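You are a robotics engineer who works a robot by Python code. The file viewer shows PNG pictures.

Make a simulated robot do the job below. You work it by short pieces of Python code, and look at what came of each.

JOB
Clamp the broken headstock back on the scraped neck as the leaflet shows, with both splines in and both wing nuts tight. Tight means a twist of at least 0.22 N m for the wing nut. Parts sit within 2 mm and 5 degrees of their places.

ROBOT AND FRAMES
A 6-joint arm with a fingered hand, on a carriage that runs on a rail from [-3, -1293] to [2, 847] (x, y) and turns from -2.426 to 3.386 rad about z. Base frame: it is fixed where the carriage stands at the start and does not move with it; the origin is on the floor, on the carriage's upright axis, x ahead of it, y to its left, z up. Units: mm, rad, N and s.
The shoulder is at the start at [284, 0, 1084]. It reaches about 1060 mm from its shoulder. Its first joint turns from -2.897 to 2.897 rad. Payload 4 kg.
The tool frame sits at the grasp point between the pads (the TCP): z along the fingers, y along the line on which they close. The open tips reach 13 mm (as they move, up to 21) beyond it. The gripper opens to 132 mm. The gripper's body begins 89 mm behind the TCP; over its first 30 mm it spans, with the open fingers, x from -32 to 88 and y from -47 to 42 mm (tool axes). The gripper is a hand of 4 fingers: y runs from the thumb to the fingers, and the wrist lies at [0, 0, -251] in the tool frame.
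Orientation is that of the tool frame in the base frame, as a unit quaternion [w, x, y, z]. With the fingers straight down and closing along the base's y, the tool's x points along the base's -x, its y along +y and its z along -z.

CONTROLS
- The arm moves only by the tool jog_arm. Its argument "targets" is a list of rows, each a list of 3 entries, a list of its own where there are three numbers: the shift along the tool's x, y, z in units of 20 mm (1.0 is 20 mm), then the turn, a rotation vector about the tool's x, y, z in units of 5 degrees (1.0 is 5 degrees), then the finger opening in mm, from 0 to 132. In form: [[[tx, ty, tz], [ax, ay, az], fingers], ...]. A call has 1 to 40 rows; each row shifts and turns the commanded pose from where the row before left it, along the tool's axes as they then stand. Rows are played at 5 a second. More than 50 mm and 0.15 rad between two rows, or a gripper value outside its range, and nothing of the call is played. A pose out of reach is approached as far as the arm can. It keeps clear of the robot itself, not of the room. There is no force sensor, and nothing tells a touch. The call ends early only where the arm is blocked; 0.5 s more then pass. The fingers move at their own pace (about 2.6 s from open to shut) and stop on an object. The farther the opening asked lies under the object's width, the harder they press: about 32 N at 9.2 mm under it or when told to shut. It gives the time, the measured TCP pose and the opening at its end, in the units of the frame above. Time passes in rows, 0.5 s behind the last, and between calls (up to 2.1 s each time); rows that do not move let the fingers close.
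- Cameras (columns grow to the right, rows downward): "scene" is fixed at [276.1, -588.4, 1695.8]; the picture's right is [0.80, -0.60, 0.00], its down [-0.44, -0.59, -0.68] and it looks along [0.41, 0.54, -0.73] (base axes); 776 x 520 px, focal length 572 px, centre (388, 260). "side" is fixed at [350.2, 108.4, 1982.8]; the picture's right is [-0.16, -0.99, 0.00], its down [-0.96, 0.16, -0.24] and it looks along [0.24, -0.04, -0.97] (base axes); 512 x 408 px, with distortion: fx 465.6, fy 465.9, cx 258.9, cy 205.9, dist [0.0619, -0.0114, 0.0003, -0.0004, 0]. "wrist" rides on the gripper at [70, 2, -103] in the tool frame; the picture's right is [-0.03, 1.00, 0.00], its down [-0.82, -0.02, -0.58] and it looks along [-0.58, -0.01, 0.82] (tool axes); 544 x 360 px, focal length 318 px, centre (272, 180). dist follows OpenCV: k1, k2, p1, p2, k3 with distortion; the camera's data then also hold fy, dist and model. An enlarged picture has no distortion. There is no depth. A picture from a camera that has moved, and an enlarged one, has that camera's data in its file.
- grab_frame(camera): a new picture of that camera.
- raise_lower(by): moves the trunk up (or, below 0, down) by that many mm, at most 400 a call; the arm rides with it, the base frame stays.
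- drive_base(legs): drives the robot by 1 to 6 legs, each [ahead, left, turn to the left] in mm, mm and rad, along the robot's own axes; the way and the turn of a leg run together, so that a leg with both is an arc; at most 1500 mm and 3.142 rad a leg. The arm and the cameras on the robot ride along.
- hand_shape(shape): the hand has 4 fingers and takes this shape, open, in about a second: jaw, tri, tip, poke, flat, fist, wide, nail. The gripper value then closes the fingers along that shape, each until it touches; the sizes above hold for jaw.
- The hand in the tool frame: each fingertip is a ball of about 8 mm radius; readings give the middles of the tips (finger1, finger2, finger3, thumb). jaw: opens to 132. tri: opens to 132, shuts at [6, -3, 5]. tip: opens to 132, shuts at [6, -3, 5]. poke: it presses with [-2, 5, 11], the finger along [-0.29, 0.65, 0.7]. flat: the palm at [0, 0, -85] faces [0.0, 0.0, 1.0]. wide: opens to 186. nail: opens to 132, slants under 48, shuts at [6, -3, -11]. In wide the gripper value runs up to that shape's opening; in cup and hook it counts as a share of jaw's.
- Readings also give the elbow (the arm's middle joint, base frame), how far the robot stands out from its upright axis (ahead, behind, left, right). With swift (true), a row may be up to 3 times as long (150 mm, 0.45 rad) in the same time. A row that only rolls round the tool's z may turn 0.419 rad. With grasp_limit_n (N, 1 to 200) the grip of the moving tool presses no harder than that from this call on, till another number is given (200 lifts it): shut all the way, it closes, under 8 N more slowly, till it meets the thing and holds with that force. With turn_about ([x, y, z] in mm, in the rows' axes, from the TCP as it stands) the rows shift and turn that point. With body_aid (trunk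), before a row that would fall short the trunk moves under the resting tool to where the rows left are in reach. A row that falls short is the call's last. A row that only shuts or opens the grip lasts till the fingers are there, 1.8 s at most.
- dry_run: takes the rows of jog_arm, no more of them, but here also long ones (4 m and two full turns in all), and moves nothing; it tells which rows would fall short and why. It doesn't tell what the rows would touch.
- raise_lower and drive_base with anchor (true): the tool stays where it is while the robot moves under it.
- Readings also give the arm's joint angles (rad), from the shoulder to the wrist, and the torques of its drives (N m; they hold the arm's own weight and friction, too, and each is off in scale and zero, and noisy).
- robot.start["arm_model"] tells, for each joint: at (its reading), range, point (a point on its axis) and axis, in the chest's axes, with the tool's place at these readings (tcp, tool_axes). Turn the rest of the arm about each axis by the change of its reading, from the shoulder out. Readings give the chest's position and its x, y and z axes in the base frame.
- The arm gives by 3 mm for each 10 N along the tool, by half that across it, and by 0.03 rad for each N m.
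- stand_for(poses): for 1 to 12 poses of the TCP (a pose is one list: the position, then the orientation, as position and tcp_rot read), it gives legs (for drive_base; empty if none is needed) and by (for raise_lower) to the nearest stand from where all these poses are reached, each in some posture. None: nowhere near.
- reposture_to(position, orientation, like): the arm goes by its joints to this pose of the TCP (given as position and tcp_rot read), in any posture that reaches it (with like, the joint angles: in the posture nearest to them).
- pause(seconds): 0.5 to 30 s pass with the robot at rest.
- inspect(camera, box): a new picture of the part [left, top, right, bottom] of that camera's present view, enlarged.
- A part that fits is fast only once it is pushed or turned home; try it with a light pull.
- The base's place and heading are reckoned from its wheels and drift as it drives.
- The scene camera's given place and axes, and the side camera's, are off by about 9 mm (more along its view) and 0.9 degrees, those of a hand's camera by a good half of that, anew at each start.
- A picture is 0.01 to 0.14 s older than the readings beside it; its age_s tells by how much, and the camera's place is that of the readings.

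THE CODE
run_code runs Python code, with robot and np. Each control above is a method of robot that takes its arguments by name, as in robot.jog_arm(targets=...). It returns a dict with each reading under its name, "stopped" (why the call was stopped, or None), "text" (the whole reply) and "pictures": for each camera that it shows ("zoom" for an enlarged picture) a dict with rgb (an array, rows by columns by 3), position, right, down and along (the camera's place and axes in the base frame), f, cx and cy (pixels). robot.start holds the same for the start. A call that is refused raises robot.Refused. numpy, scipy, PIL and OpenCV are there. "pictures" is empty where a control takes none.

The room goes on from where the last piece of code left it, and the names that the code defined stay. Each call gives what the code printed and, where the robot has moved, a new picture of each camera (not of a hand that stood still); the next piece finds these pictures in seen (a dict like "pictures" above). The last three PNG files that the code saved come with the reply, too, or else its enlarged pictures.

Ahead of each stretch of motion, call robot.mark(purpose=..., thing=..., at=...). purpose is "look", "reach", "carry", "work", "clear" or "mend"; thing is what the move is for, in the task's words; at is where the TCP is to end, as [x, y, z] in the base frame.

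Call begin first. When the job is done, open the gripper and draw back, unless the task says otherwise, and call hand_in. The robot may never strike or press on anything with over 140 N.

Request:
begin()

```text
The code runs in /workdir/runs/start0.
t: 0.0
position: [477.0, 402.7, 1281.9]
tcp_rot: [0.0, -0.001, 1.0, 0.0]
grip_width: 132.0
shape: jaw
fingertips: [[18.0, 74.3, 4.7], [-17.5, 74.0, 4.7], [-18.3, -74.4, 5.5], [18.1, -73.6, 4.6]]
joint angles: [-1.124, 0.068, 0.0, 1.532, 0.0, 1.539, -0.447]
joint torques: [0.12, -11.56, -0.16, -9.04, -0.03, -0.07, 0.08]
elbow: [313.7, 60.5, 1504.8]
trunk travel left (down, up): [-400.0, 228.0]
robot x, y, heading: [-3.2, 0.4, -0.003]
stands out: [528.0, 300.0, 1078.0, 1523.0]
chest position: [283.7, -0.1, 1084.4]
chest axes: [[1.0, 0.0, 0.0], [0.0, 1.0, 0.0], [0.0, 0.0, 1.0]]
at 0 s; pictures: scene, wrist, side
```

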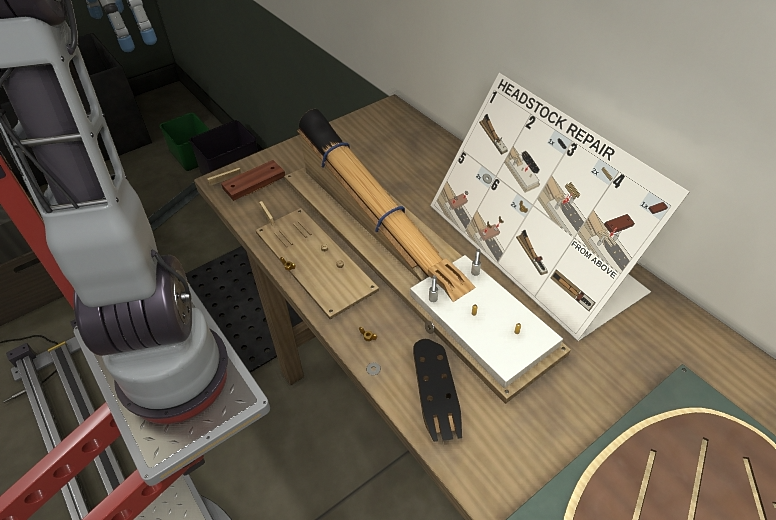

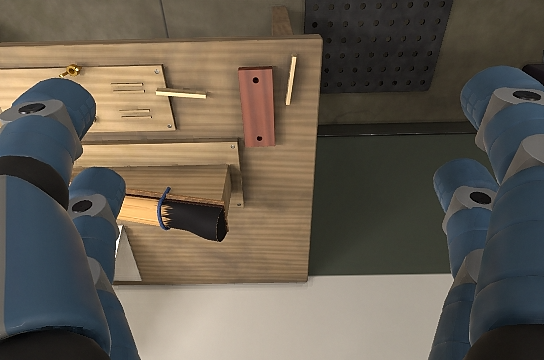

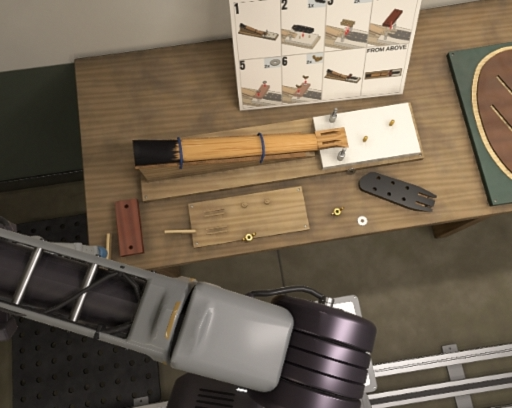

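```python
import json, numpy as np
from PIL import Image
print({k:(v if k!='pictures' else list(v)) for k,v in robot.start.items() if k!='text'})
for c,p in robot.start['pictures'].items(): print(c,{k:v for k,v in p.items() if k!='rgb'})
def save(p,name): Image.fromarray(np.asarray(p['rgb']).astype(np.uint8)).save(name)
r=robot.inspect(camera='scene',box=[420,60,700,345]); z=r['pictures']['zoom']; print(z['rgb'].shape,{k:v for k,v in z.items() if k!='rgb'}); save(z,'a.png')
r=robot.inspect(camera='side',box=[225,0,425,115]); save(r['pictures']['zoom'],'b.png')
```

```text
{'stopped': None, 't': 0.0, 'position': [477.0, 402.7, 1281.9], 'tcp_rot': [0.0, -0.001, 1.0, 0.0], 'grip_width': 132.0, 'shape': 'jaw', 'fingertips': [[18.0, 74.3, 4.7], [-17.5, 74.0, 4.7], [-18.3, -74.4, 5.5], [18.1, -73.6, 4.6]], 'joint angles': [-1.124, 0.068, 0.0, 1.532, 0.0, 1.539, -0.447], 'joint torques': [0.12, -11.56, -0.16, -9.04, -0.03, -0.07, 0.08], 'elbow': [313.7, 60.5, 1504.8], 'trunk travel left (down, up)': [-400.0, 228.0], 'robot x, y, heading': [-3.2, 0.4, -0.003], 'stands out': [528.0, 300.0, 1078.0, 1523.0], 'chest position': [283.7, -0.1, 1084.4], 'chest axes': [[1.0, 0.0, 0.0], [0.0, 1.0, 0.0], [0.0, 0.0, 1.0]], 'pictures': ['scene', 'wrist', 'side'], 'arm_model': {'at': [-1.12364, 0.06859, 0.0, 1.53292, 0.0, 1.54025, -0.4475], 'range': [[-2.86234, 2.86234], [-1.46608, 2.05949], [0.0, 0.0], [0.03491, 2.56563], [-2.86234, 2.86234], [-2.00713, 2.00713], [-3.00197, 3.00197]], 'point': [[0.0, 0.0, -162.5], [0.0, 0.0, 0.0], [3.8, 7.9, 126.9], [29.8, 62.2, 420.3], [82.3, 171.8, 456.6], [192.8, 402.2, 448.8], [192.8, 402.2, 378.8]], 'axis': [[0.0, 0.0, -1.0], [-0.9017, 0.4323, 0.0], [0.0, 0.0, 0.0], [-0.9017, 0.4323, 0.0], [0.4321, 0.9013, -0.0306], [-0.9017, 0.4323, 0.0], [0.0, -0.0001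, -1.0]], 'slides': [False, False, False, False, False, False, False], 'tcp': [192.8, 402.2, 197.4], 'tool_axes': [[-1.0, -0.0004, 0.0], [-0.0004, 1.0, -0.0001], [0.0, -0.0001, -1.0]]}}
scene {'position': array([ 276.1, -588.4, 1695.8]), 'right': array([ 0.7982, -0.6023,  0.    ]), 'down': array([-0.4425, -0.5864, -0.6785]), 'along': array([ 0.4087,  0.5416, -0.7346]), 'f': 571.6, 'cx': 388.0, 'cy': 260.0, 'age_s': 0.099}
wrist {'position': array([ 407. ,  403.5, 1387. ]), 'right': array([0.0248, 0.9997, 0.    ]), 'down': array([ 0.8152, -0.0202,  0.5789]), 'along': array([ 0.5787, -0.0143, -0.8154]), 'f': 318.5, 'cx': 272.0, 'cy': 180.0, 'age_s': 0.109}
side {'position': array([ 350.2,  108.4, 1982.8]), 'right': array([-0.1626, -0.9867,  0.    ]), 'down': array([-0.9576,  0.1578, -0.2409]), 'along': array([ 0.2377, -0.0392, -0.9705]), 'f': 465.6, 'cx': 258.9, 'cy': 205.9, 'fy': 465.9, 'dist': array([ 0.0619, -0.0114,  0.0003, -0.0004,  0.    ]), 'model': 'radial', 'age_s': 0.121}
(520, 776, 3) {'position': array([ 276.1, -588.4, 1695.8]), 'right': array([ 0.7982, -0.6023,  0.    ]), 'down': array([-0.4425, -0.5864, -0.6785]), 'along': array([ 0.4087,  0.5416, -0.7346]), 'f': 1043.0, 'cx': 74.2, 'cy': 364.9, 'age_s': 0.099}
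at 0 s; pictures: a.png, b.png
```

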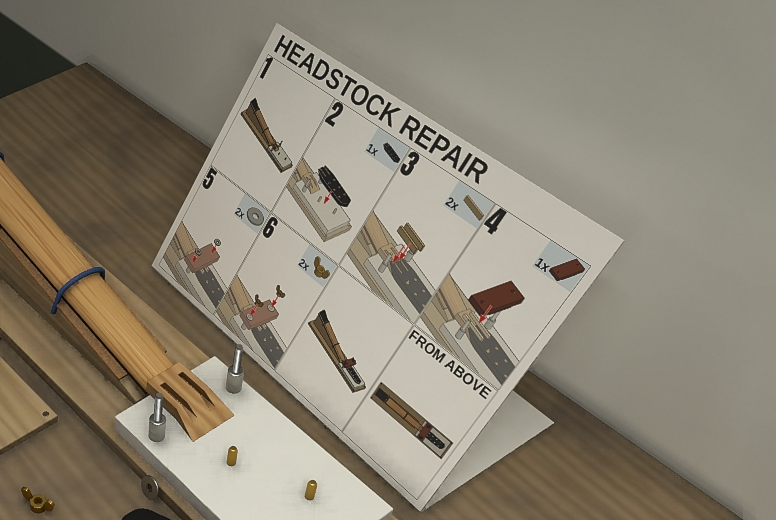

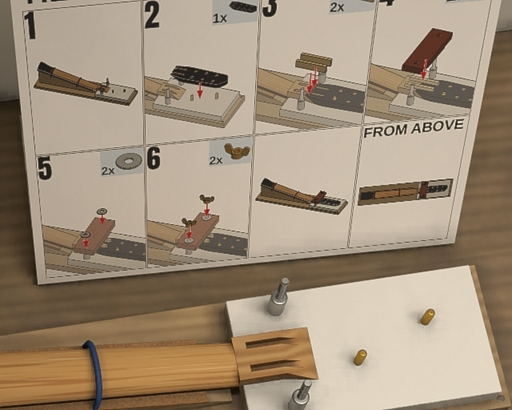

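```python
def zoom(cam,box,name=None):
    z=robot.inspect(camera=cam,box=box)['pictures']['zoom']
    if name: save(z,name)
    return z
zoom('scene',[495,110,625,225],'a.png');zoom('scene',[570,165,690,285],'b.png');zoom('scene',[510,220,630,335],'c.png')
```

```text
at 0 s; pictures: a.png, b.png, c.png
```

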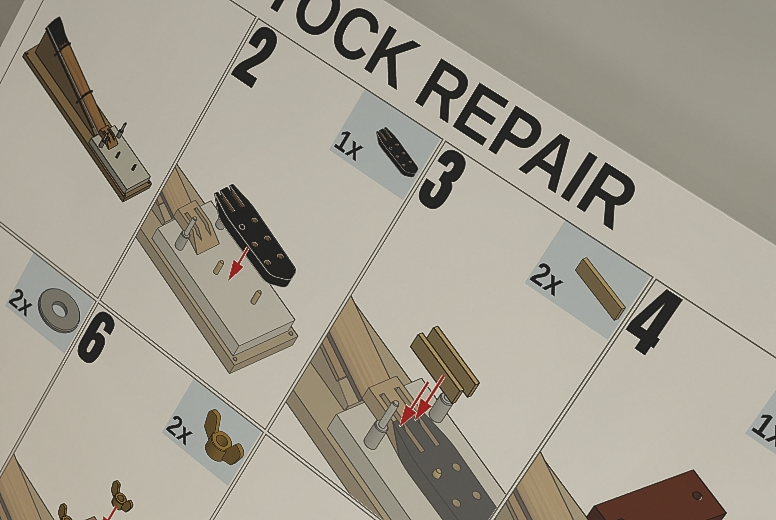

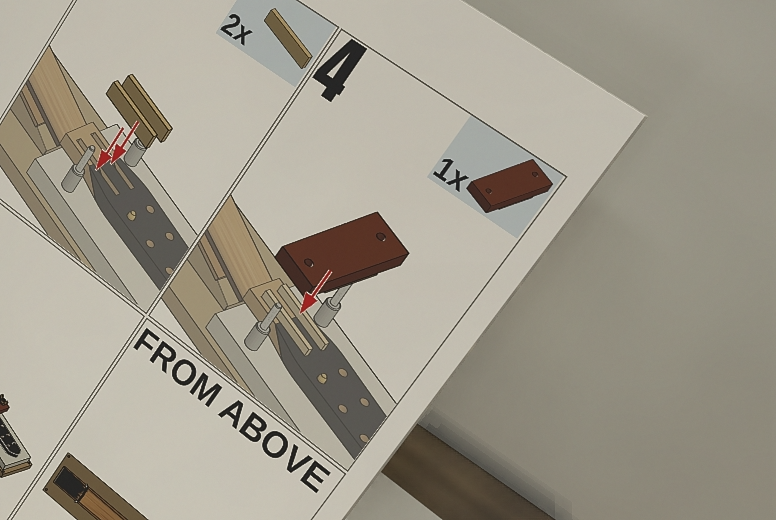

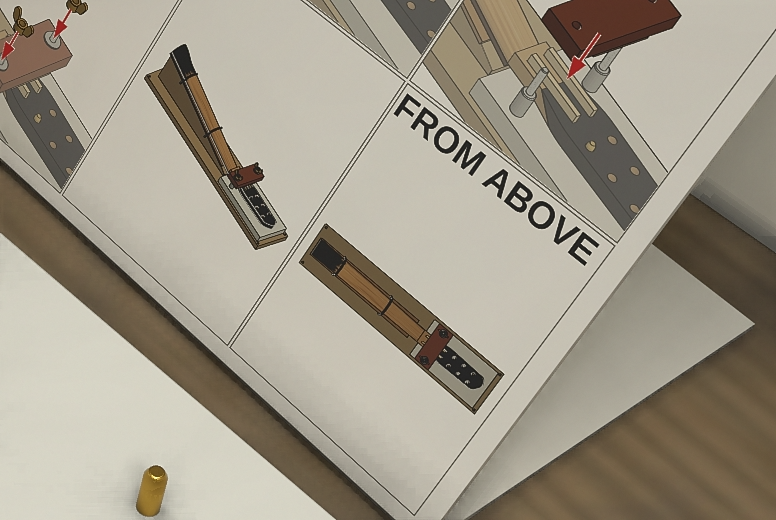

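```python
zoom('side',[275,0,370,60],'a.png');zoom('side',[235,45,330,110],'b.png');zoom('side',[320,40,410,105],'c.png')
```

```text
at 0 s; pictures: a.png, b.png, c.png
```

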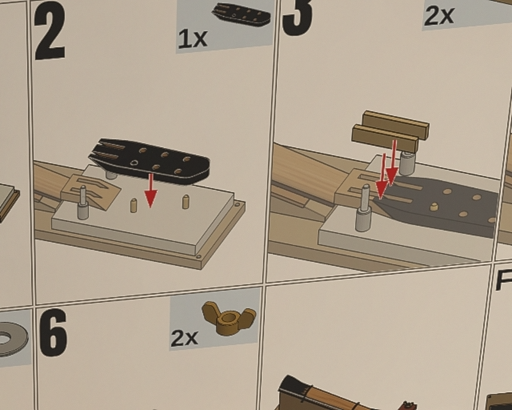

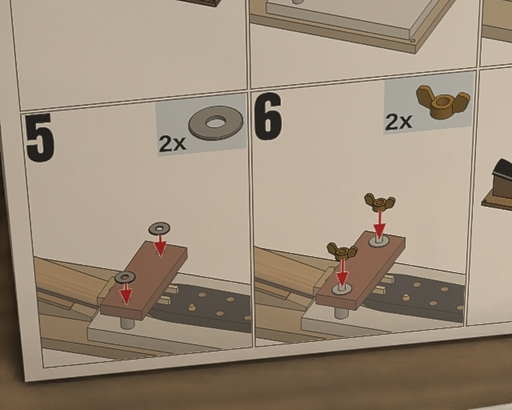

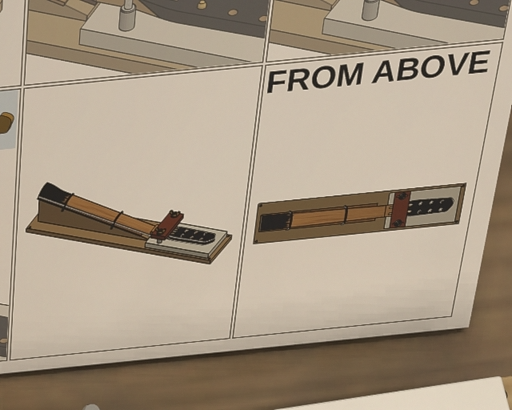

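```python
zoom('scene',[400,235,550,350],'a.png');zoom('scene',[340,310,500,450],'b.png');zoom('scene',[190,150,360,290],'c.png')
```

```text
at 0 s; pictures: a.png, b.png, c.png
```

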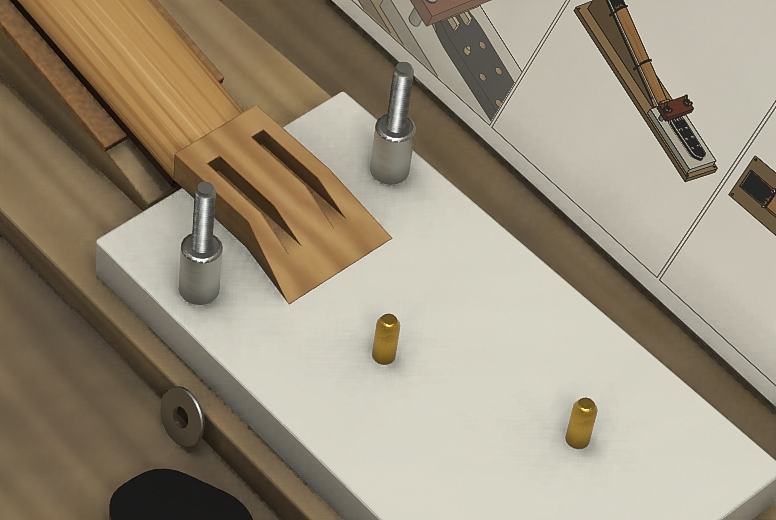

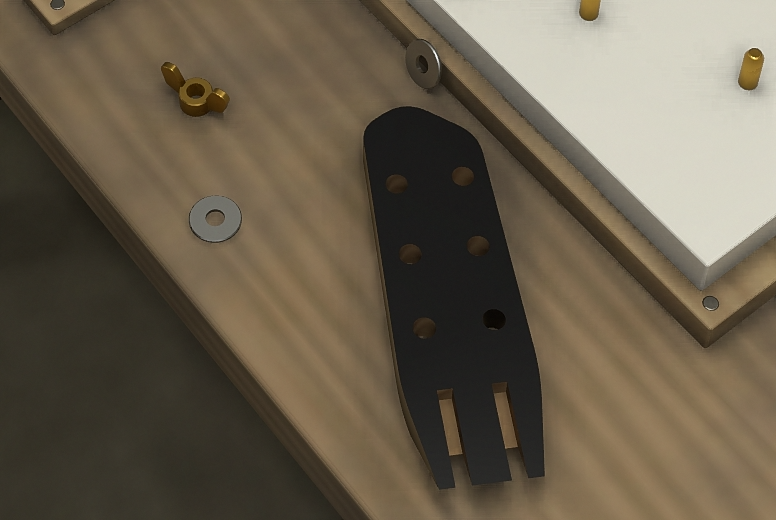

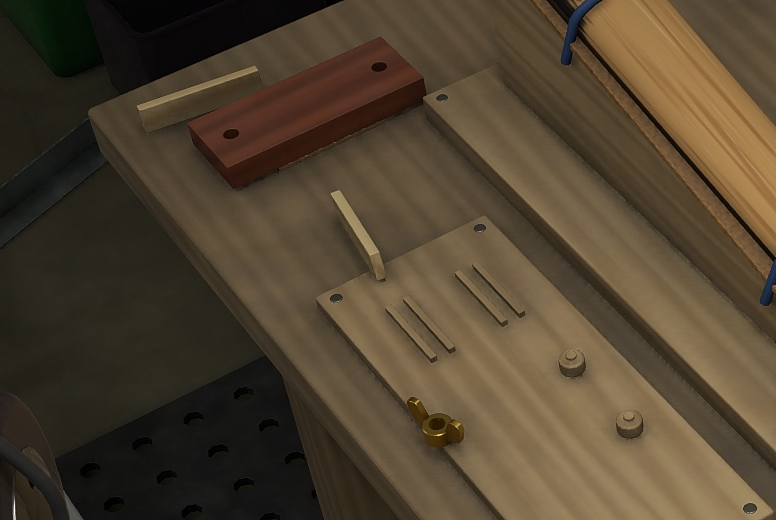

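```python
zoom('side',[305,95,425,185],'a.png');zoom('side',[320,155,445,240],'b.png');zoom('side',[95,175,275,275],'c.png')
```

```text
at 0 s; pictures: a.png, b.png, c.png
```

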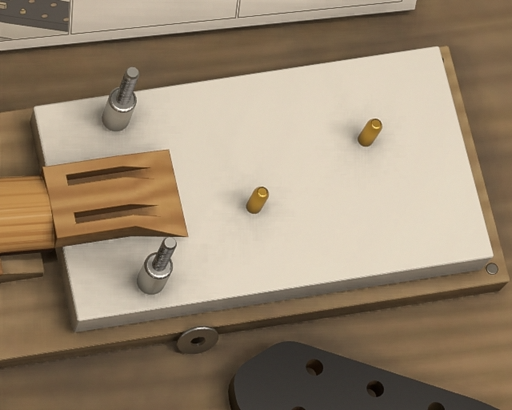

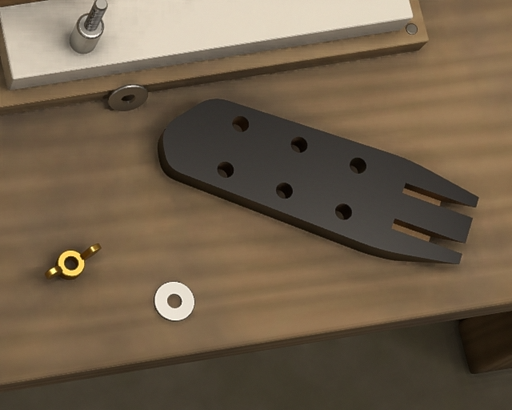

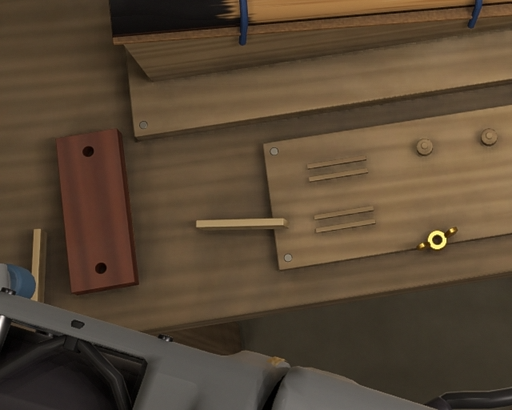

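```python
zoom('wrist',[215,40,325,155],'a.png');zoom('wrist',[40,50,220,145],'b.png');zoom('scene',[405,305,455,345],'c.png')
```

```text
at 0 s; pictures: a.png, b.png, c.png
```

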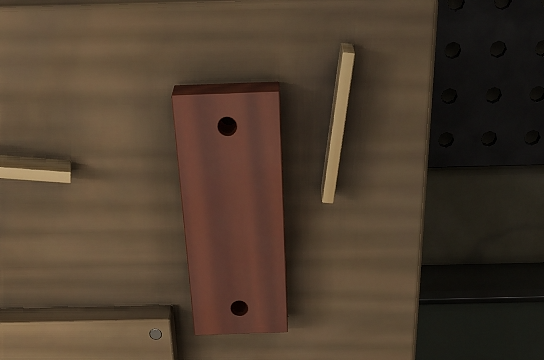

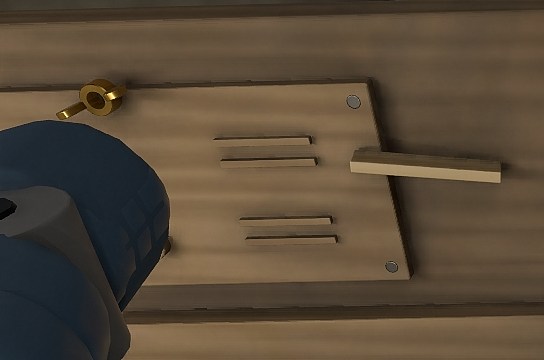

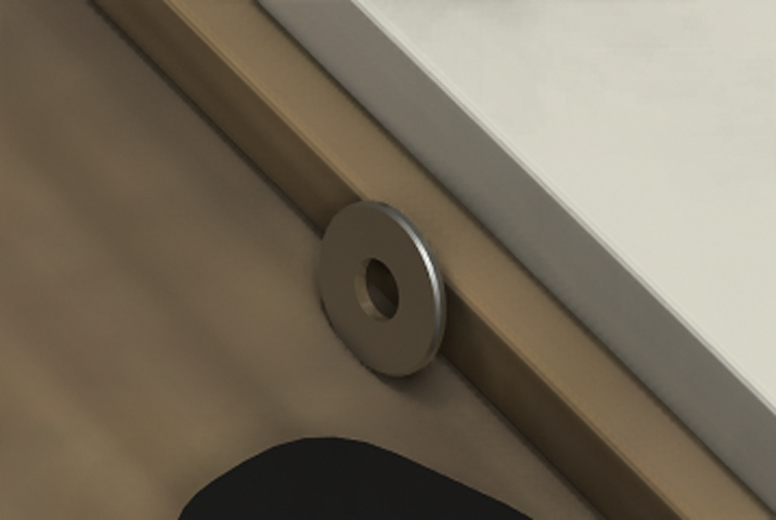

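```python
zoom('scene',[245,190,325,280],'a.png');zoom('scene',[345,315,405,385],'b.png');zoom('scene',[195,150,295,210],'c.png')
```

```text
at 0 s; pictures: a.png, b.png, c.png
```

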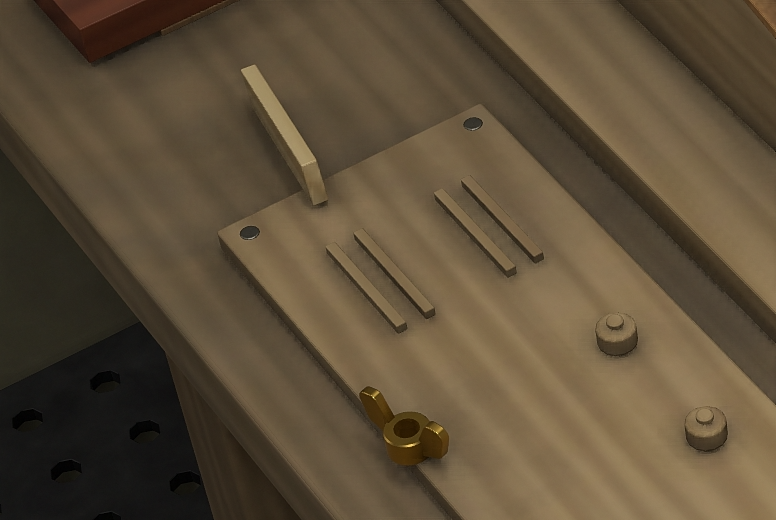

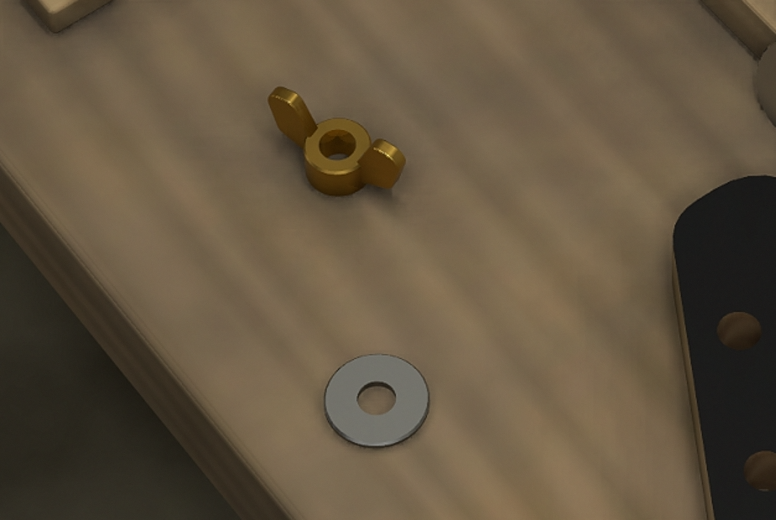

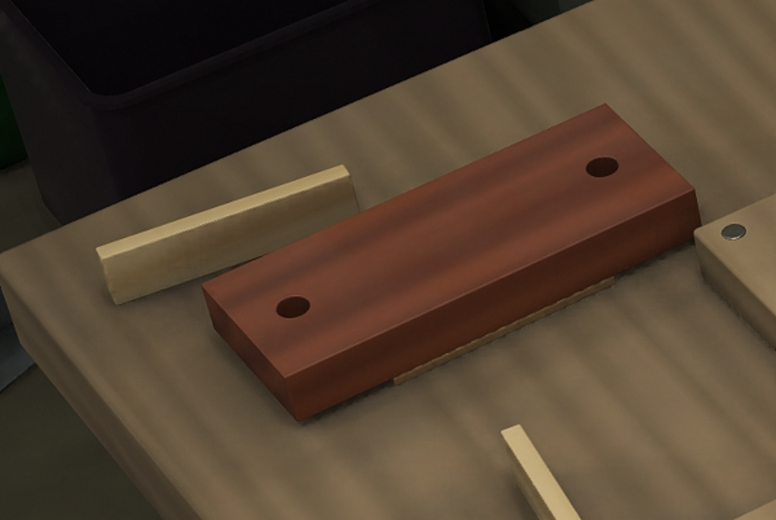

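```python
import cv2, pickle
from scipy.spatial.transform import Rotation as Rot
from scipy.optimize import least_squares
np.set_printoptions(precision=2,suppress=True,linewidth=160)
PICS={}
LAST=dict(robot.start)
def Z(cam,box,key,fn=None):
    r=robot.inspect(camera=cam,box=box); z=r['pictures']['zoom']
    z['cam']=cam; z['tcp']=np.array(LAST['position']); z['q']=np.array(LAST['tcp_rot'])
    PICS[key]=z
    if fn: save(z,fn)
    return z
r=robot.inspect(camera='wrist',box=[215,40,325,155]); print({k:v for k,v in r.items() if k!='pictures'})
Z('scene',[195,150,324,237],'sc1','a.png');Z('scene',[245,195,394,325],'sc2','b.png');Z('scene',[400,240,549,340],'sc3','c.png')
```

```text
{'stopped': None, 'text': '3.13 times; it has an f, cx and cy of its own', '3.13 times; it has an f, cx and cy of its own': ''}
at 0 s; pictures: a.png, b.png, c.png
```

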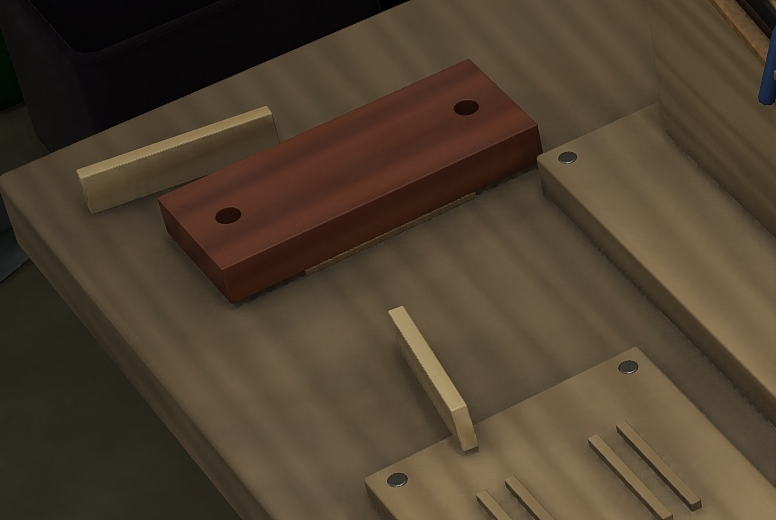

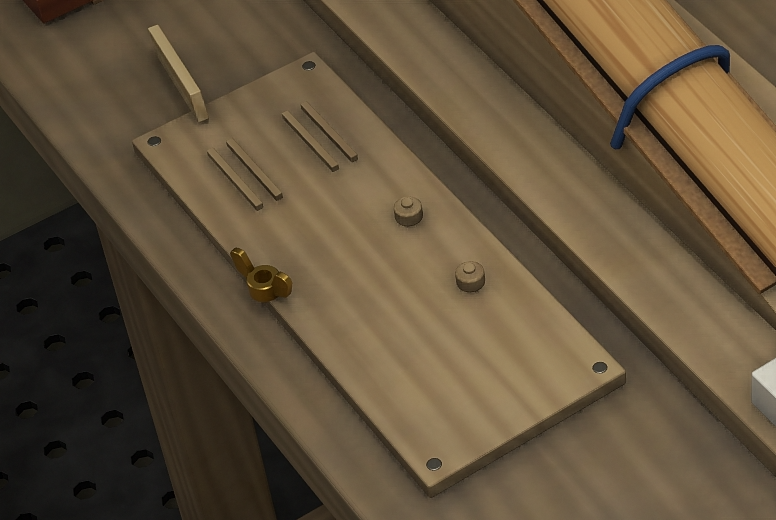

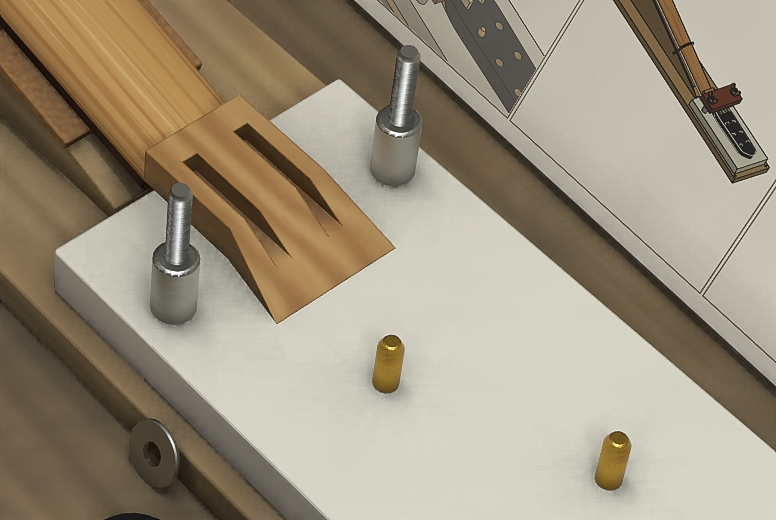

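```python
Z('side',[100,185,205,265],'si1','a.png');Z('side',[180,175,320,260],'si2','b.png');Z('side',[308,95,428,185],'si3','c.png')
```

```text
at 0 s; pictures: a.png, b.png, c.png
```

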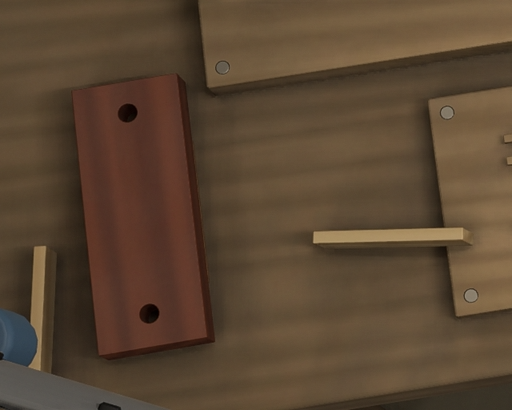

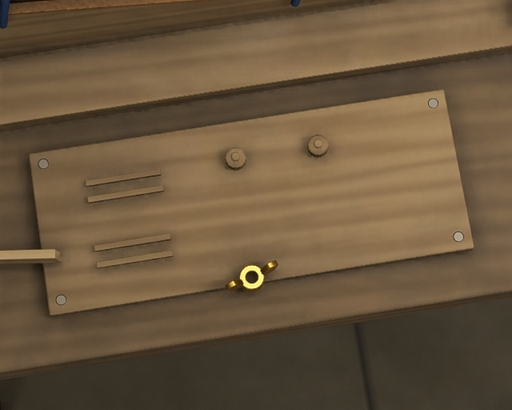

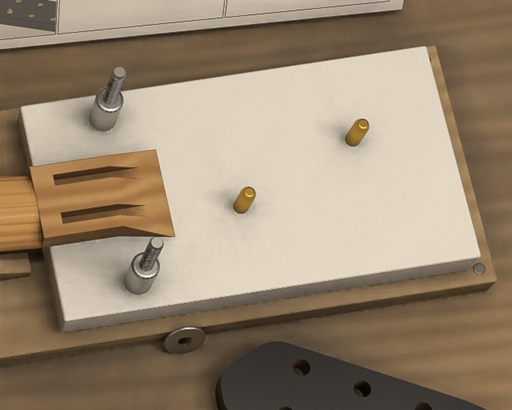

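```python
Z('wrist',[195,45,330,155],'w1','a.png');Z('wrist',[55,55,215,140],'w2','b.png');Z('wrist',[170,130,330,290],'w3','c.png')
```

```text
at 0 s; pictures: a.png, b.png, c.png
```

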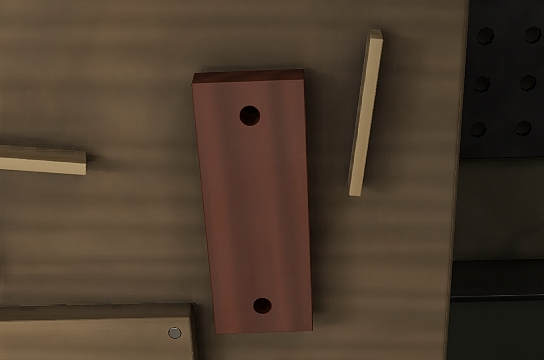

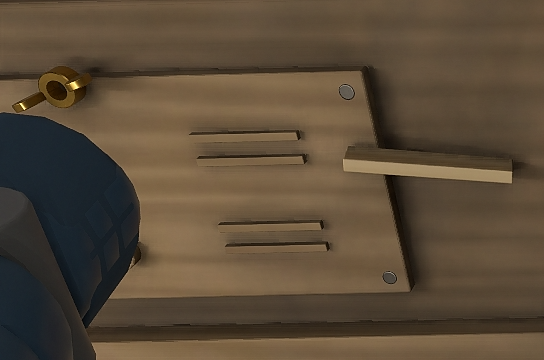

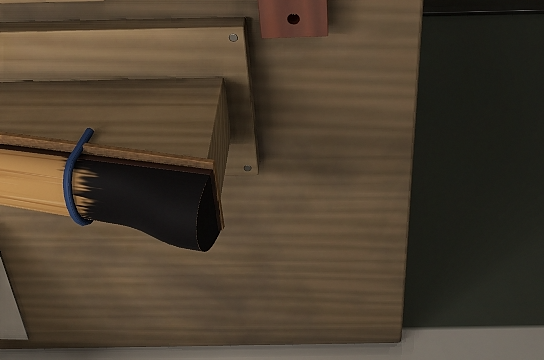

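```python
Z('scene',[350,320,530,450],'sc4','a.png');Z('scene',[460,290,590,410],'sc5','b.png');Z('side',[325,160,445,235],'si4','c.png')
```

```text
at 0 s; pictures: a.png, b.png, c.png
```

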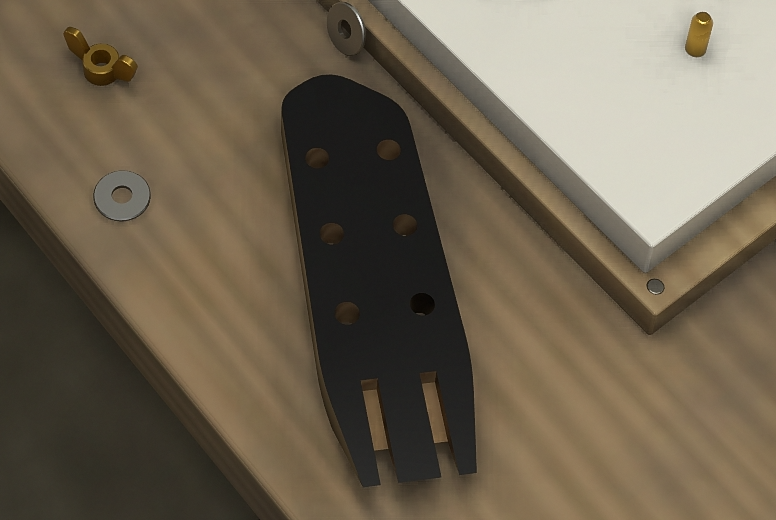

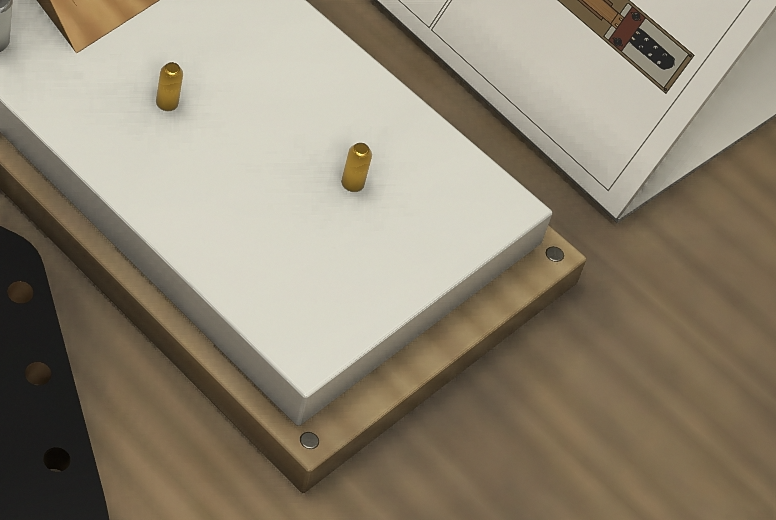

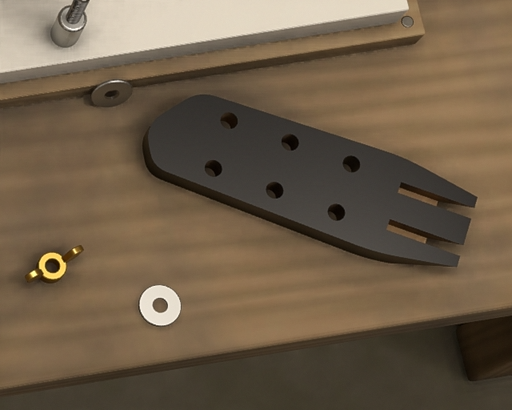

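```python
OBS={}
def add(key,**kw):
    for n,uv in kw.items(): OBS[(key,n)]=np.array(uv,float)
add('sc1',cN=(228.5,215.5),cF=(466.5,107.5),jA=(567.5,157.5),nA=(397.5,479.5),nB=(628,367),c1=(159.5,202),c2=(224,269),c3=(539,125.5),c4=(469,59.5),
    s1a=(77.5,171),s1b=(81,178),s1c=(266.5,106.5),s1d=(272,113),s2a=(388.5,310),s2b=(402,306.5),s2c=(452,411),s2d=(466,407))
add('sc2',nA=(154,141),nB=(308.5,65.5),nC=(600,367.5),nD=(433.5,464),nut1=(262.5,276),pg1=(407,202),pg2=(469,268))
add('sc3',stN=(180.5,189),stF=(409,51),p1=(392,340),p2=(618,437),wA=(56,250),wB=(338,79),tN=(277,323),tF=(395,248),wl=(152,453))
add('sc4',nut2=(100.5,58),wf=(122,194.5),h1=(317,157.5),h2=(388.5,149.5),h3=(331.5,233.5),h4=(405,224.5),h5=(347,313),h6=(422.5,303.5),jD=(655.5,286.5),wD=(651,247))
add('sc5',jD=(309.5,440),jC=(554.5,254),wD=(304,397),wC=(551,212))
add('si1',cF=(127.5,112.5),cN=(149.5,313),jA=(222.5,67.5),nB=(447,112.5),nA=(471,295.5),c4=(73,91),c3=(178,74),c2=(206,338),c1=(99,355),s2b=(313,232),s2a=(313,244),s2d=(463,228),s2c=(463,240),s1c=(34,246.5),s1d=(46,246.5))
add('si2',nB=(43,163),nA=(61,299.5),nC=(433,103),nD=(458,236.5),nut1=(251.5,277),pg1=(235,156.5),pg2=(318,143))
add('si3',stF=(119,72.5),stN=(156.5,243),p1=(249.5,192),p2=(362.5,124),wB=(21,106),wC=(426,46),wD=(481,257),wA=(63,321),jD=(479,269),tF=(156,150),tN=(174.5,236),wl=(184.5,341))
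add('si4',nut2=(52,265.5),wf=(160,305),h2=(229,120.5),h4=(290,142.5),h6=(351.5,164),h1=(213.5,168),h3=(275,190),h5=(336.5,212),jD=(407,21.5))
add('w1',cN=(250,115.5),cF=(262,305.5),jA=(175,332.5),c2=(192.5,83),c1=(304,80),c3=(216,332.5),c4=(312.5,330.5),s1a=(383,39),s1b=(370.5,38.5),s1c=(360.5,195.5),s1d=(349,195))
add('w2',nA=(346.5,91.5),nB=(389.5,277.5),nut1=(57,91),s2a=(512,171),s2b=(512,183.5),s2c=(343.5,158.5),s2d=(343.5,171))
add('w3',jA=(233.5,37.5),cF=(293,19))
CORR={'scene':np.zeros(6),'side':np.zeros(6),'wrist':np.zeros(6)}
def campose(p,corr=None):
    c=(corr or CORR)[p['cam']]
    R=np.array([p['right'],p['down'],p['along']],float).T
    U,_,Vt=np.linalg.svd(R); R=U@Vt
    return np.array(p['position'],float)+R@c[:3], R@Rot.from_rotvec(c[3:]).as_matrix()
def proj(p,X,corr=None):
    if isinstance(p,str): p=PICS[p]
    o,R=campose(p,corr); v=(np.asarray(X,float)-o)@R
    return np.stack([p['cx']+p['f']*v[...,0]/v[...,2],p['cy']+p['f']*v[...,1]/v[...,2]],-1)
def ray(p,uv,corr=None):
    if isinstance(p,str): p=PICS[p]
    o,R=campose(p,corr); d=R@np.array([(uv[0]-p['cx'])/p['f'],(uv[1]-p['cy'])/p['f'],1]); return o,d/np.linalg.norm(d)
def onz(p,uv,z):
    o,d=ray(p,uv); return o+d*(z-o[2])/d[2]
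def tri(obs):
    A=np.zeros((3,3));b=np.zeros(3)
    for k,uv in obs:
        o,d=ray(k,uv); M=np.eye(3)-np.outer(d,d); A+=M;b+=M@o
    return np.linalg.solve(A,b)
LEVEL=[['nA','nB','nC','nD'],['jA','jD','jC'],['wA','wB','wC','wD','tN','tF'],['h1','h2','h3','h4','h5','h6'],['stN','stF'],['p1','p2'],['cN','cF','c1','c2','c3','c4'],['s1a','s1b','s1c','s1d']]
def BA():
    global PT
    names=sorted({n for k,n in OBS}); 
    X0=[]
    for n in names:
        ob=[(k,uv) for (k,m),uv in OBS.items() if m==n]
        X0.append(tri(ob) if len({tuple(np.round(PICS[k]['position'])) for k,_ in ob})>1 else onz(ob[0][0],ob[0][1],880))
    cams=['scene','side','wrist']; idx={n:i for i,n in enumerate(names)}
    def f(x):
        corr={c:x[6*i:6*i+6]*np.array([1,1,1,.001,.001,.001]) for i,c in enumerate(cams)}; X=x[18:].reshape(-1,3); r=[]
        for (k,n),uv in OBS.items(): r+=list((proj(k,X[idx[n]],corr)-uv)/0.7)
        for c in cams:
            s=0.55 if c=='wrist' else 1
            r+=list(corr[c]/(s*np.array([5,5,9,.009,.009,.009])))
        for L in LEVEL:
            zz=np.array([X[idx[n],2] for n in L if n in idx]); r+=list((zz-zz.mean())/0.1)
        return np.array(r)
    s=least_squares(f,np.r_[np.zeros(18),np.ravel(X0)],loss='soft_l1')
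    for i,c in enumerate(cams): CORR[c]=s.x[6*i:6*i+6]*np.array([1,1,1,.001,.001,.001]); print(c,s.x[6*i:6*i+6])
    PT={n:s.x[18:].reshape(-1,3)[idx[n]] for n in names}
    e={kn:np.linalg.norm(proj(kn[0],PT[kn[1]])-uv) for kn,uv in OBS.items()}
    print('rms',np.sqrt(np.mean(np.square(list(e.values())))),sorted([(round(v,1),k) for k,v in e.items()])[-5:])
BA()
for n,x in PT.items(): print(n,x)
```

```text
scene [ -0.46   0.1  -10.48  -4.68 -15.5   11.57]
side [-3.93 -1.36  5.53 -2.86  1.17 -3.85]
wrist [-0.58 -0.26 -0.14 -1.3  -0.83 -0.19]
rms 0.6551234891433934 [(np.float64(1.1), ('w1', 'c3')), (np.float64(1.3), ('si1', 'c2')), (np.float64(1.9), ('sc1', 'c2')), (np.float64(2.0), ('si3', 'wA')), (np.float64(4.0), ('sc1', 'c1'))]
c1 [546.3  399.22 909.17]
c2 [546.66 349.07 909.2 ]
c3 [675.77 349.76 909.19]
c4 [675.15 400.54 909.21]
cF [660.13 375.3  909.23]
cN [561.87 374.28 909.22]
h1 [ 609.64 -211.23  906.36]
h2 [ 635.16 -225.93  906.35]
h3 [ 591.9  -242.03  906.36]
h4 [ 617.51 -256.6   906.35]
h5 [ 574.34 -272.69  906.36]
h6 [ 600.01 -287.33  906.35]
jA [675.69 328.51 907.79]
jC [ 805.35 -337.17  907.79]
jD [ 675.86 -337.21  907.78]
nA [547.87 225.1  900.18]
nB [638.29 225.13 900.18]
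nC [638.38 -32.64 900.18]
nD [547.86 -32.44 900.18]
nut1 [541.36 102.94 910.15]
nut2 [ 570.8  -113.43  899.91]
p1 [ 726.02 -205.4   951.41]
p2 [ 755.32 -275.9   951.39]
pg1 [620.72 101.32 910.69]
pg2 [620.73  47.08 910.54]
s1a [530.05 434.62 907.36]
s1b [529.44 429.47 907.4 ]
s1c [602.51 425.43 907.37]
s1d [602.01 419.99 907.4 ]
s2a [583.29 294.97 907.6 ]
s2b [588.68 294.24 907.22]
s2c [571.49 223.65 918.99]
s2d [576.67 222.62 919.05]
stF [ 789.89 -139.5   989.16]
stN [ 691.76 -139.47  989.18]
tF [ 767.07 -165.65  928.99]
tN [ 714.7  -165.43  928.98]
wA [676.43 -95.94 928.96]
wB [804.58 -95.84 928.97]
wC [ 804.49 -330.63  928.97]
wD [ 675.76 -330.87  928.98]
wf [ 541.1  -169.4   892.28]
wl [ 662.04 -165.73  901.17]
at 0 s; pictures: none, as the robot has not moved
```

```python
Z('scene',[420,248,490,308],'sc6','a.png');Z('scene',[410,395,480,450],'sc7','b.png');Z('side',[312,105,362,165],'si5','c.png')
for n,uv in dict(lfBL=(431,206),lfBR=(578,339)).items(): 
    p=dict(robot.start['pictures']['scene'],cam='scene'); print(n,onz(p,uv,890.5))
ps=dict(robot.start['pictures']['scene'],cam='scene')
for z in (1050,1100,1150): print(z,onz(ps,(499,72),z),onz(ps,(689,192),z))
```

```text
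lfBL [869.91  77.85 890.5 ]
lfBR [ 851.22 -333.56  890.5 ]
1050 [1150.34  189.91 1050.  ] [1122.2  -299.05 1050.  ]
1100 [1083.08  129.94 1100.  ] [1057.1  -321.61 1100.  ]
1150 [1015.83   69.96 1150.  ] [ 991.99 -344.17 1150.  ]
at 0 s; pictures: a.png, b.png, c.png
```

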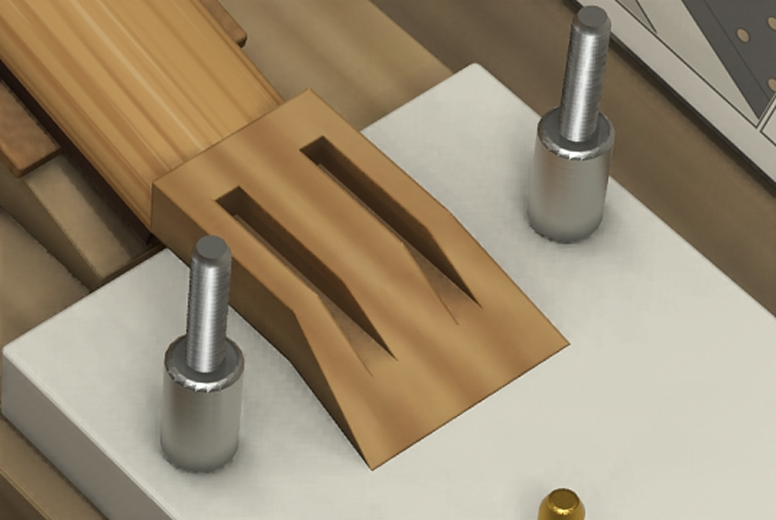

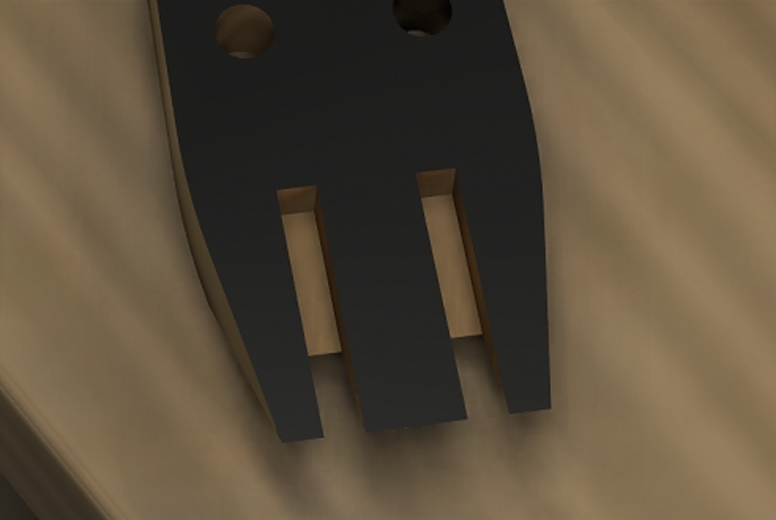

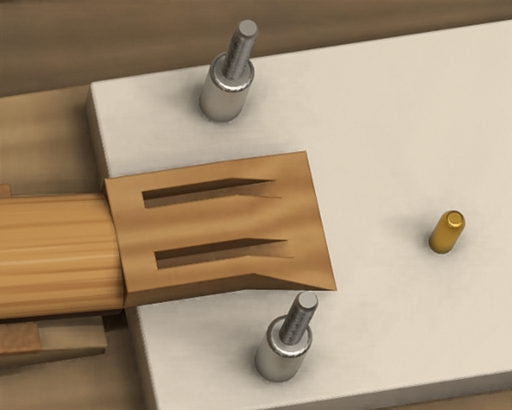

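```python
add('sc6',stN=(210.5,247),stF=(592,18),tN=(372,470),tF=(570,344),kN=(152.5,182),kF=(309.5,89),aN=(216,200.5),aN2=(241,186),aF=(300,150.5),aF2=(325,136),p1=(564,500),eN=(397,360),eF=(481,307),wB=(475,63))
add('si5',stN=(308,300),stF=(248,28),tN=(337,291),tF=(306,152),kN=(126,293),kF=(105,179),aN=(157,269),aN2=(154.5,252),aF=(144,208),aF2=(142,191),p1=(455,219),eN=(288,240),eF=(277,180),wB=(91,83))
BA()
for n in 'stN stF tN tF kN kF aN aN2 aF aF2 eN eF p1 p2'.split(): print(n,PT[n])
print('ridge',onz('sc6',(300,315),PT['kN'][2]),onz('sc6',(453,212),PT['kN'][2]))
print('collar top',tri([('sc6',(204,362)),('si5',(290,336))]),tri([('sc6',(576,133)),('si5',(232,73))]))
zt=PT['h1'][2]
hs={}
for n,uv in dict(sa=(276.5,190),sb=(316.5,185.5),sc=(416,173),sd=(455.5,168.5),e1=(282,442),e2=(324,437),e3=(366,432),e4=(467,419),e5=(510,413),e6=(551,409)).items(): hs[n]=onz('sc7',uv,zt)
for n,uv in dict(o1=(281,108),o2=(293,87),o3=(312,77),o4=(331,74),o5=(350,79),o6=(400,105),o7=(411,125),o8=(470,352),o9=(324,370),o10=(302,240),o11=(438,230)).items(): hs[n]=onz('sc4',uv,zt)
H=np.array([PT['h%d'%i] for i in range(1,7)]); hc=H.mean(0); d=(H[4]+H[5]-H[0]-H[1]); d[2]=0; d/=np.linalg.norm(d); l=np.array([-d[1],d[0],0])
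print('hc',hc,np.degrees(np.arctan2(d[1],d[0])))
for n,x in list(hs.items())+[('h%d'%i,PT['h%d'%i]) for i in range(1,7)]: print(n,round((x-hc)@d,1),round((x-hc)@l,1))
print('hole dia',np.linalg.norm(onz('sc7',(215,32),zt)-onz('sc7',(274,32),zt)))
print('pin dia',np.linalg.norm(onz('sc3',(374,370),935)-onz('sc3',(402,370),935)))
print('stud dia',np.linalg.norm(onz('sc6',(191,300),975)-onz('sc6',(229,300),975)),'collar',np.linalg.norm(onz('sc6',(163,400),945)-onz('sc6',(242,400),945)))
print('caul hole',np.linalg.norm(onz('sc1',(215.5,215.5),909)-onz('sc1',(241.5,215.5),909)))
print('washer',np.linalg.norm(onz('sc4',(94,195),892)-onz('sc4',(150.5,195),892)),np.linalg.norm(onz('sc4',(111.5,195),892)-onz('sc4',(132.5,195),892)))
```

```text
scene [  0.03   0.09 -11.04  -4.33 -14.71  11.11]
side [-4.09  0.79  5.33  0.3   1.08 -3.71]
wrist [-0.6   0.22  0.45 -2.44 -0.19 -0.02]
rms 0.6738322548632041 [(np.float64(1.4), ('sc3', 'p1')), (np.float64(1.6), ('sc6', 'stF')), (np.float64(2.0), ('sc1', 'c2')), (np.float64(2.2), ('si3', 'wA')), (np.float64(4.0), ('sc1', 'c1'))]
stN [ 693.05 -139.87  988.92]
stF [ 791.44 -139.94  988.88]
tN [ 716.01 -165.91  928.74]
tF [ 768.86 -166.05  928.74]
kN [721.45 -90.41 943.77]
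kF [763.37 -90.96 944.45]
aN [ 728.18 -102.53  944.22]
aN2 [ 734.52 -102.85  944.55]
aF [ 750.92 -102.41  943.87]
aF2 [ 757.2  -102.87  944.41]
eN [ 734.72 -151.52  935.26]
eF [ 756.84 -151.97  936.1 ]
p1 [ 727.55 -205.92  950.75]
p2 [ 757.12 -276.26  950.76]
ridge [ 722.07 -135.84  943.77] [ 764.47 -134.15  943.77]
collar top [ 693.08 -140.14  954.86] [ 791.43 -139.98  954.41]
hc [ 606.26 -249.64  905.76] -119.8500800008721
sa 64.1 -14.5
sb 64.2 -8.0
sc 64.2 8.2
sd 64.2 14.6
e1 106.0 -21.1
e2 106.0 -14.6
e3 106.1 -8.0
e4 106.1 7.9
e5 106.0 14.7
e6 106.2 21.2
o1 -61.3 -25.7
o2 -70.9 -19.1
o3 -74.8 -10.4
o4 -75.2 -2.3
o5 -71.6 5.2
o6 -56.0 23.4
o7 -45.8 26.1
o8 58.0 28.8
o9 58.0 -27.6
o10 1.4 -27.0
o11 4.2 27.3
h1 -35.5 -14.7
h2 -35.4 14.8
h3 0.1 -14.8
h4 -0.0 14.7
h5 35.5 -14.8
h6 35.4 14.8
hole dia 9.644855240811879
pin dia 9.017466053616182
stud dia 7.290077625921252 collar 15.505000553438482
caul hole 9.453152977830166
washer 23.19926720428363 8.622775951204863
at 0 s; pictures: none, as the robot has not moved
```

```python
AM=robot.start['arm_model']; Q0=np.array(AM['at']); RG=np.array(AM['range'])
def FK(q,chest=None):
    chest=np.array(LAST['chest position']) if chest is None else chest
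    R=np.eye(3);t=np.zeros(3)
    for i in range(7):
        a=np.array(AM['axis'][i]); 
        if not a.any(): continue
        Ri=Rot.from_rotvec(a/np.linalg.norm(a)*(q[i]-Q0[i])).as_matrix(); p=np.array(AM['point'][i])
        t=t+R@(p-Ri@p); R=R@Ri
    return chest+t+R@np.array(AM['tcp']), R@np.array(AM['tool_axes']).T
RD=np.diag([-1.,1,-1])
def Rz(a): return Rot.from_euler('z',a,degrees=True).as_matrix()
def RT(psi): return Rz(psi)@RD
def q2R(q): return Rot.from_quat([q[1],q[2],q[3],q[0]]).as_matrix()
def R2q(R): x=Rot.from_matrix(R).as_quat(); return [x[3],x[0],x[1],x[2]]
def IK(p,R,q0,chest=None):
    ix=[0,1,3,4,5,6]
    def f(x):
        q=np.zeros(7);q[ix]=x;P,RR=FK(q,chest); return np.r_[P-p,200*Rot.from_matrix(RR@R.T).as_rotvec()]
    s=least_squares(f,np.array(q0)[ix]); q=np.zeros(7);q[ix]=s.x; return q,np.abs(s.fun).max()
def guess(p,psi):
    al=np.arctan2(p[1],p[0]-284); return [-al,0.2,0,2.0,0,0.9,al-np.radians(psi)-1.571]
T=dict(head=([600,-262,905],-120),headp=([742,-226,944],-270),s1=([566,427,905],-7),s2=([580,260,912],-99),slot=([742,-140,950],-90),caul=([611,375,903],0),caulp=([742,-140,970],0),
 wf=([541,-169,885],-90),wl=([662,-166,905],-90),n1=([541,103,910],-90),n2=([571,-113,900],-90),st=([791,-140,985],-90))
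for dz in (0,-100,100):
  print('trunk',dz)
  for n,(p,psi) in T.items():
    q,e=IK(np.array(p,float),RT(psi),guess(p,psi),np.array([283.7,-.1,1084.4+dz])); print(n,q,round(e,2),'OUT' if ((q<RG[:,0]-1e-6)|(q>RG[:,1]+1e-6)).any() else '')
```

```text
trunk 0
head [ 0.69  0.37  0.    2.26  0.    0.51 -0.17] 0.0 
headp [0.46 0.47 0.   1.93 0.   0.74 2.68] 0.0 
s1 [-0.99  0.53  0.    1.95  0.    0.66 -0.46] 0.0 
s2 [-0.72  0.33  0.    2.3   0.    0.51  0.88] 0.0 
slot [ 0.3   0.4   0.    2.03  0.    0.71 -0.3 ] 0.0 
caul [-0.85  0.51  0.    2.    0.    0.63 -0.72] 0.0 
caulp [ 0.3   0.37  0.    2.01  0.    0.76 -1.87] 0.0 
wf [ 0.58  0.27  0.    2.55  0.    0.31 -0.58] 0.0 
wl [ 0.41  0.38  0.    2.25  0.    0.51 -0.41] 0.0 
n1 [-0.38  0.15  0.    2.62  0.    0.37  0.38] 0.0 OUT
n2 [ 0.37  0.23  0.    2.54  0.    0.37 -0.37] 0.0 
st [ 0.27  0.44  0.    1.85  0.    0.86 -0.27] 0.0 
trunk -100
head [ 0.69  0.18  0.    2.17  0.    0.79 -0.17] 0.0 
headp [0.46 0.33 0.   1.83 0.   0.98 2.68] 0.0 
s1 [-0.99  0.38  0.    1.87  0.    0.89 -0.46] 0.0 
s2 [-0.72  0.14  0.    2.21  0.    0.79  0.88] 0.0 
slot [ 0.3   0.26  0.    1.92  0.    0.96 -0.3 ] 0.0 
caul [-0.85  0.36  0.    1.92  0.    0.87 -0.72] 0.0 
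caulp [ 0.3   0.24  0.    1.89  0.    1.01 -1.87] 0.0 
wf [ 0.58  0.01  0.    2.47  0.    0.66 -0.58] 0.0 
wl [ 0.41  0.19  0.    2.17  0.    0.79 -0.41] 0.0 
n1 [-0.38 -0.11  0.    2.51  0.    0.75  0.38] 0.0 
n2 [ 0.37 -0.02  0.    2.45  0.    0.71 -0.37] 0.0 
st [ 0.27  0.33  0.    1.72  0.    1.09 -0.27] 0.0 
trunk 100
head [ 0.69  0.61  0.    2.27  0.    0.26 -0.17] 0.0 
headp [0.46 0.64 0.   1.97 0.   0.53 2.68] 0.0 
s1 [-0.99  0.72  0.    1.96  0.    0.46 -0.46] 0.0 
s2 [-0.72  0.58  0.    2.32  0.    0.24  0.88] 0.0 
slot [ 0.3   0.59  0.    2.07  0.    0.49 -0.3 ] 0.0 
caul [-0.85  0.71  0.    2.01  0.    0.43 -0.72] 0.0 
caulp [ 0.3   0.55  0.    2.07  0.    0.53 -1.87] 0.0 
wf [ 0.58  0.6   0.    2.55 -0.   -0.01 -0.58] 0.0 
wl [ 0.41  0.61  0.    2.27  0.    0.26 -0.41] 0.0 
n1 [-0.38  0.5   0.    2.65 -0.02 -0.    0.4 ] 0.0 OUT
n2 [ 0.37  0.55  0.    2.56  0.    0.04 -0.38] 0.0 
st [ 0.27  0.59  0.    1.91  0.    0.64 -0.27] 0.0
at 0 s; pictures: none, as the robot has not moved
```

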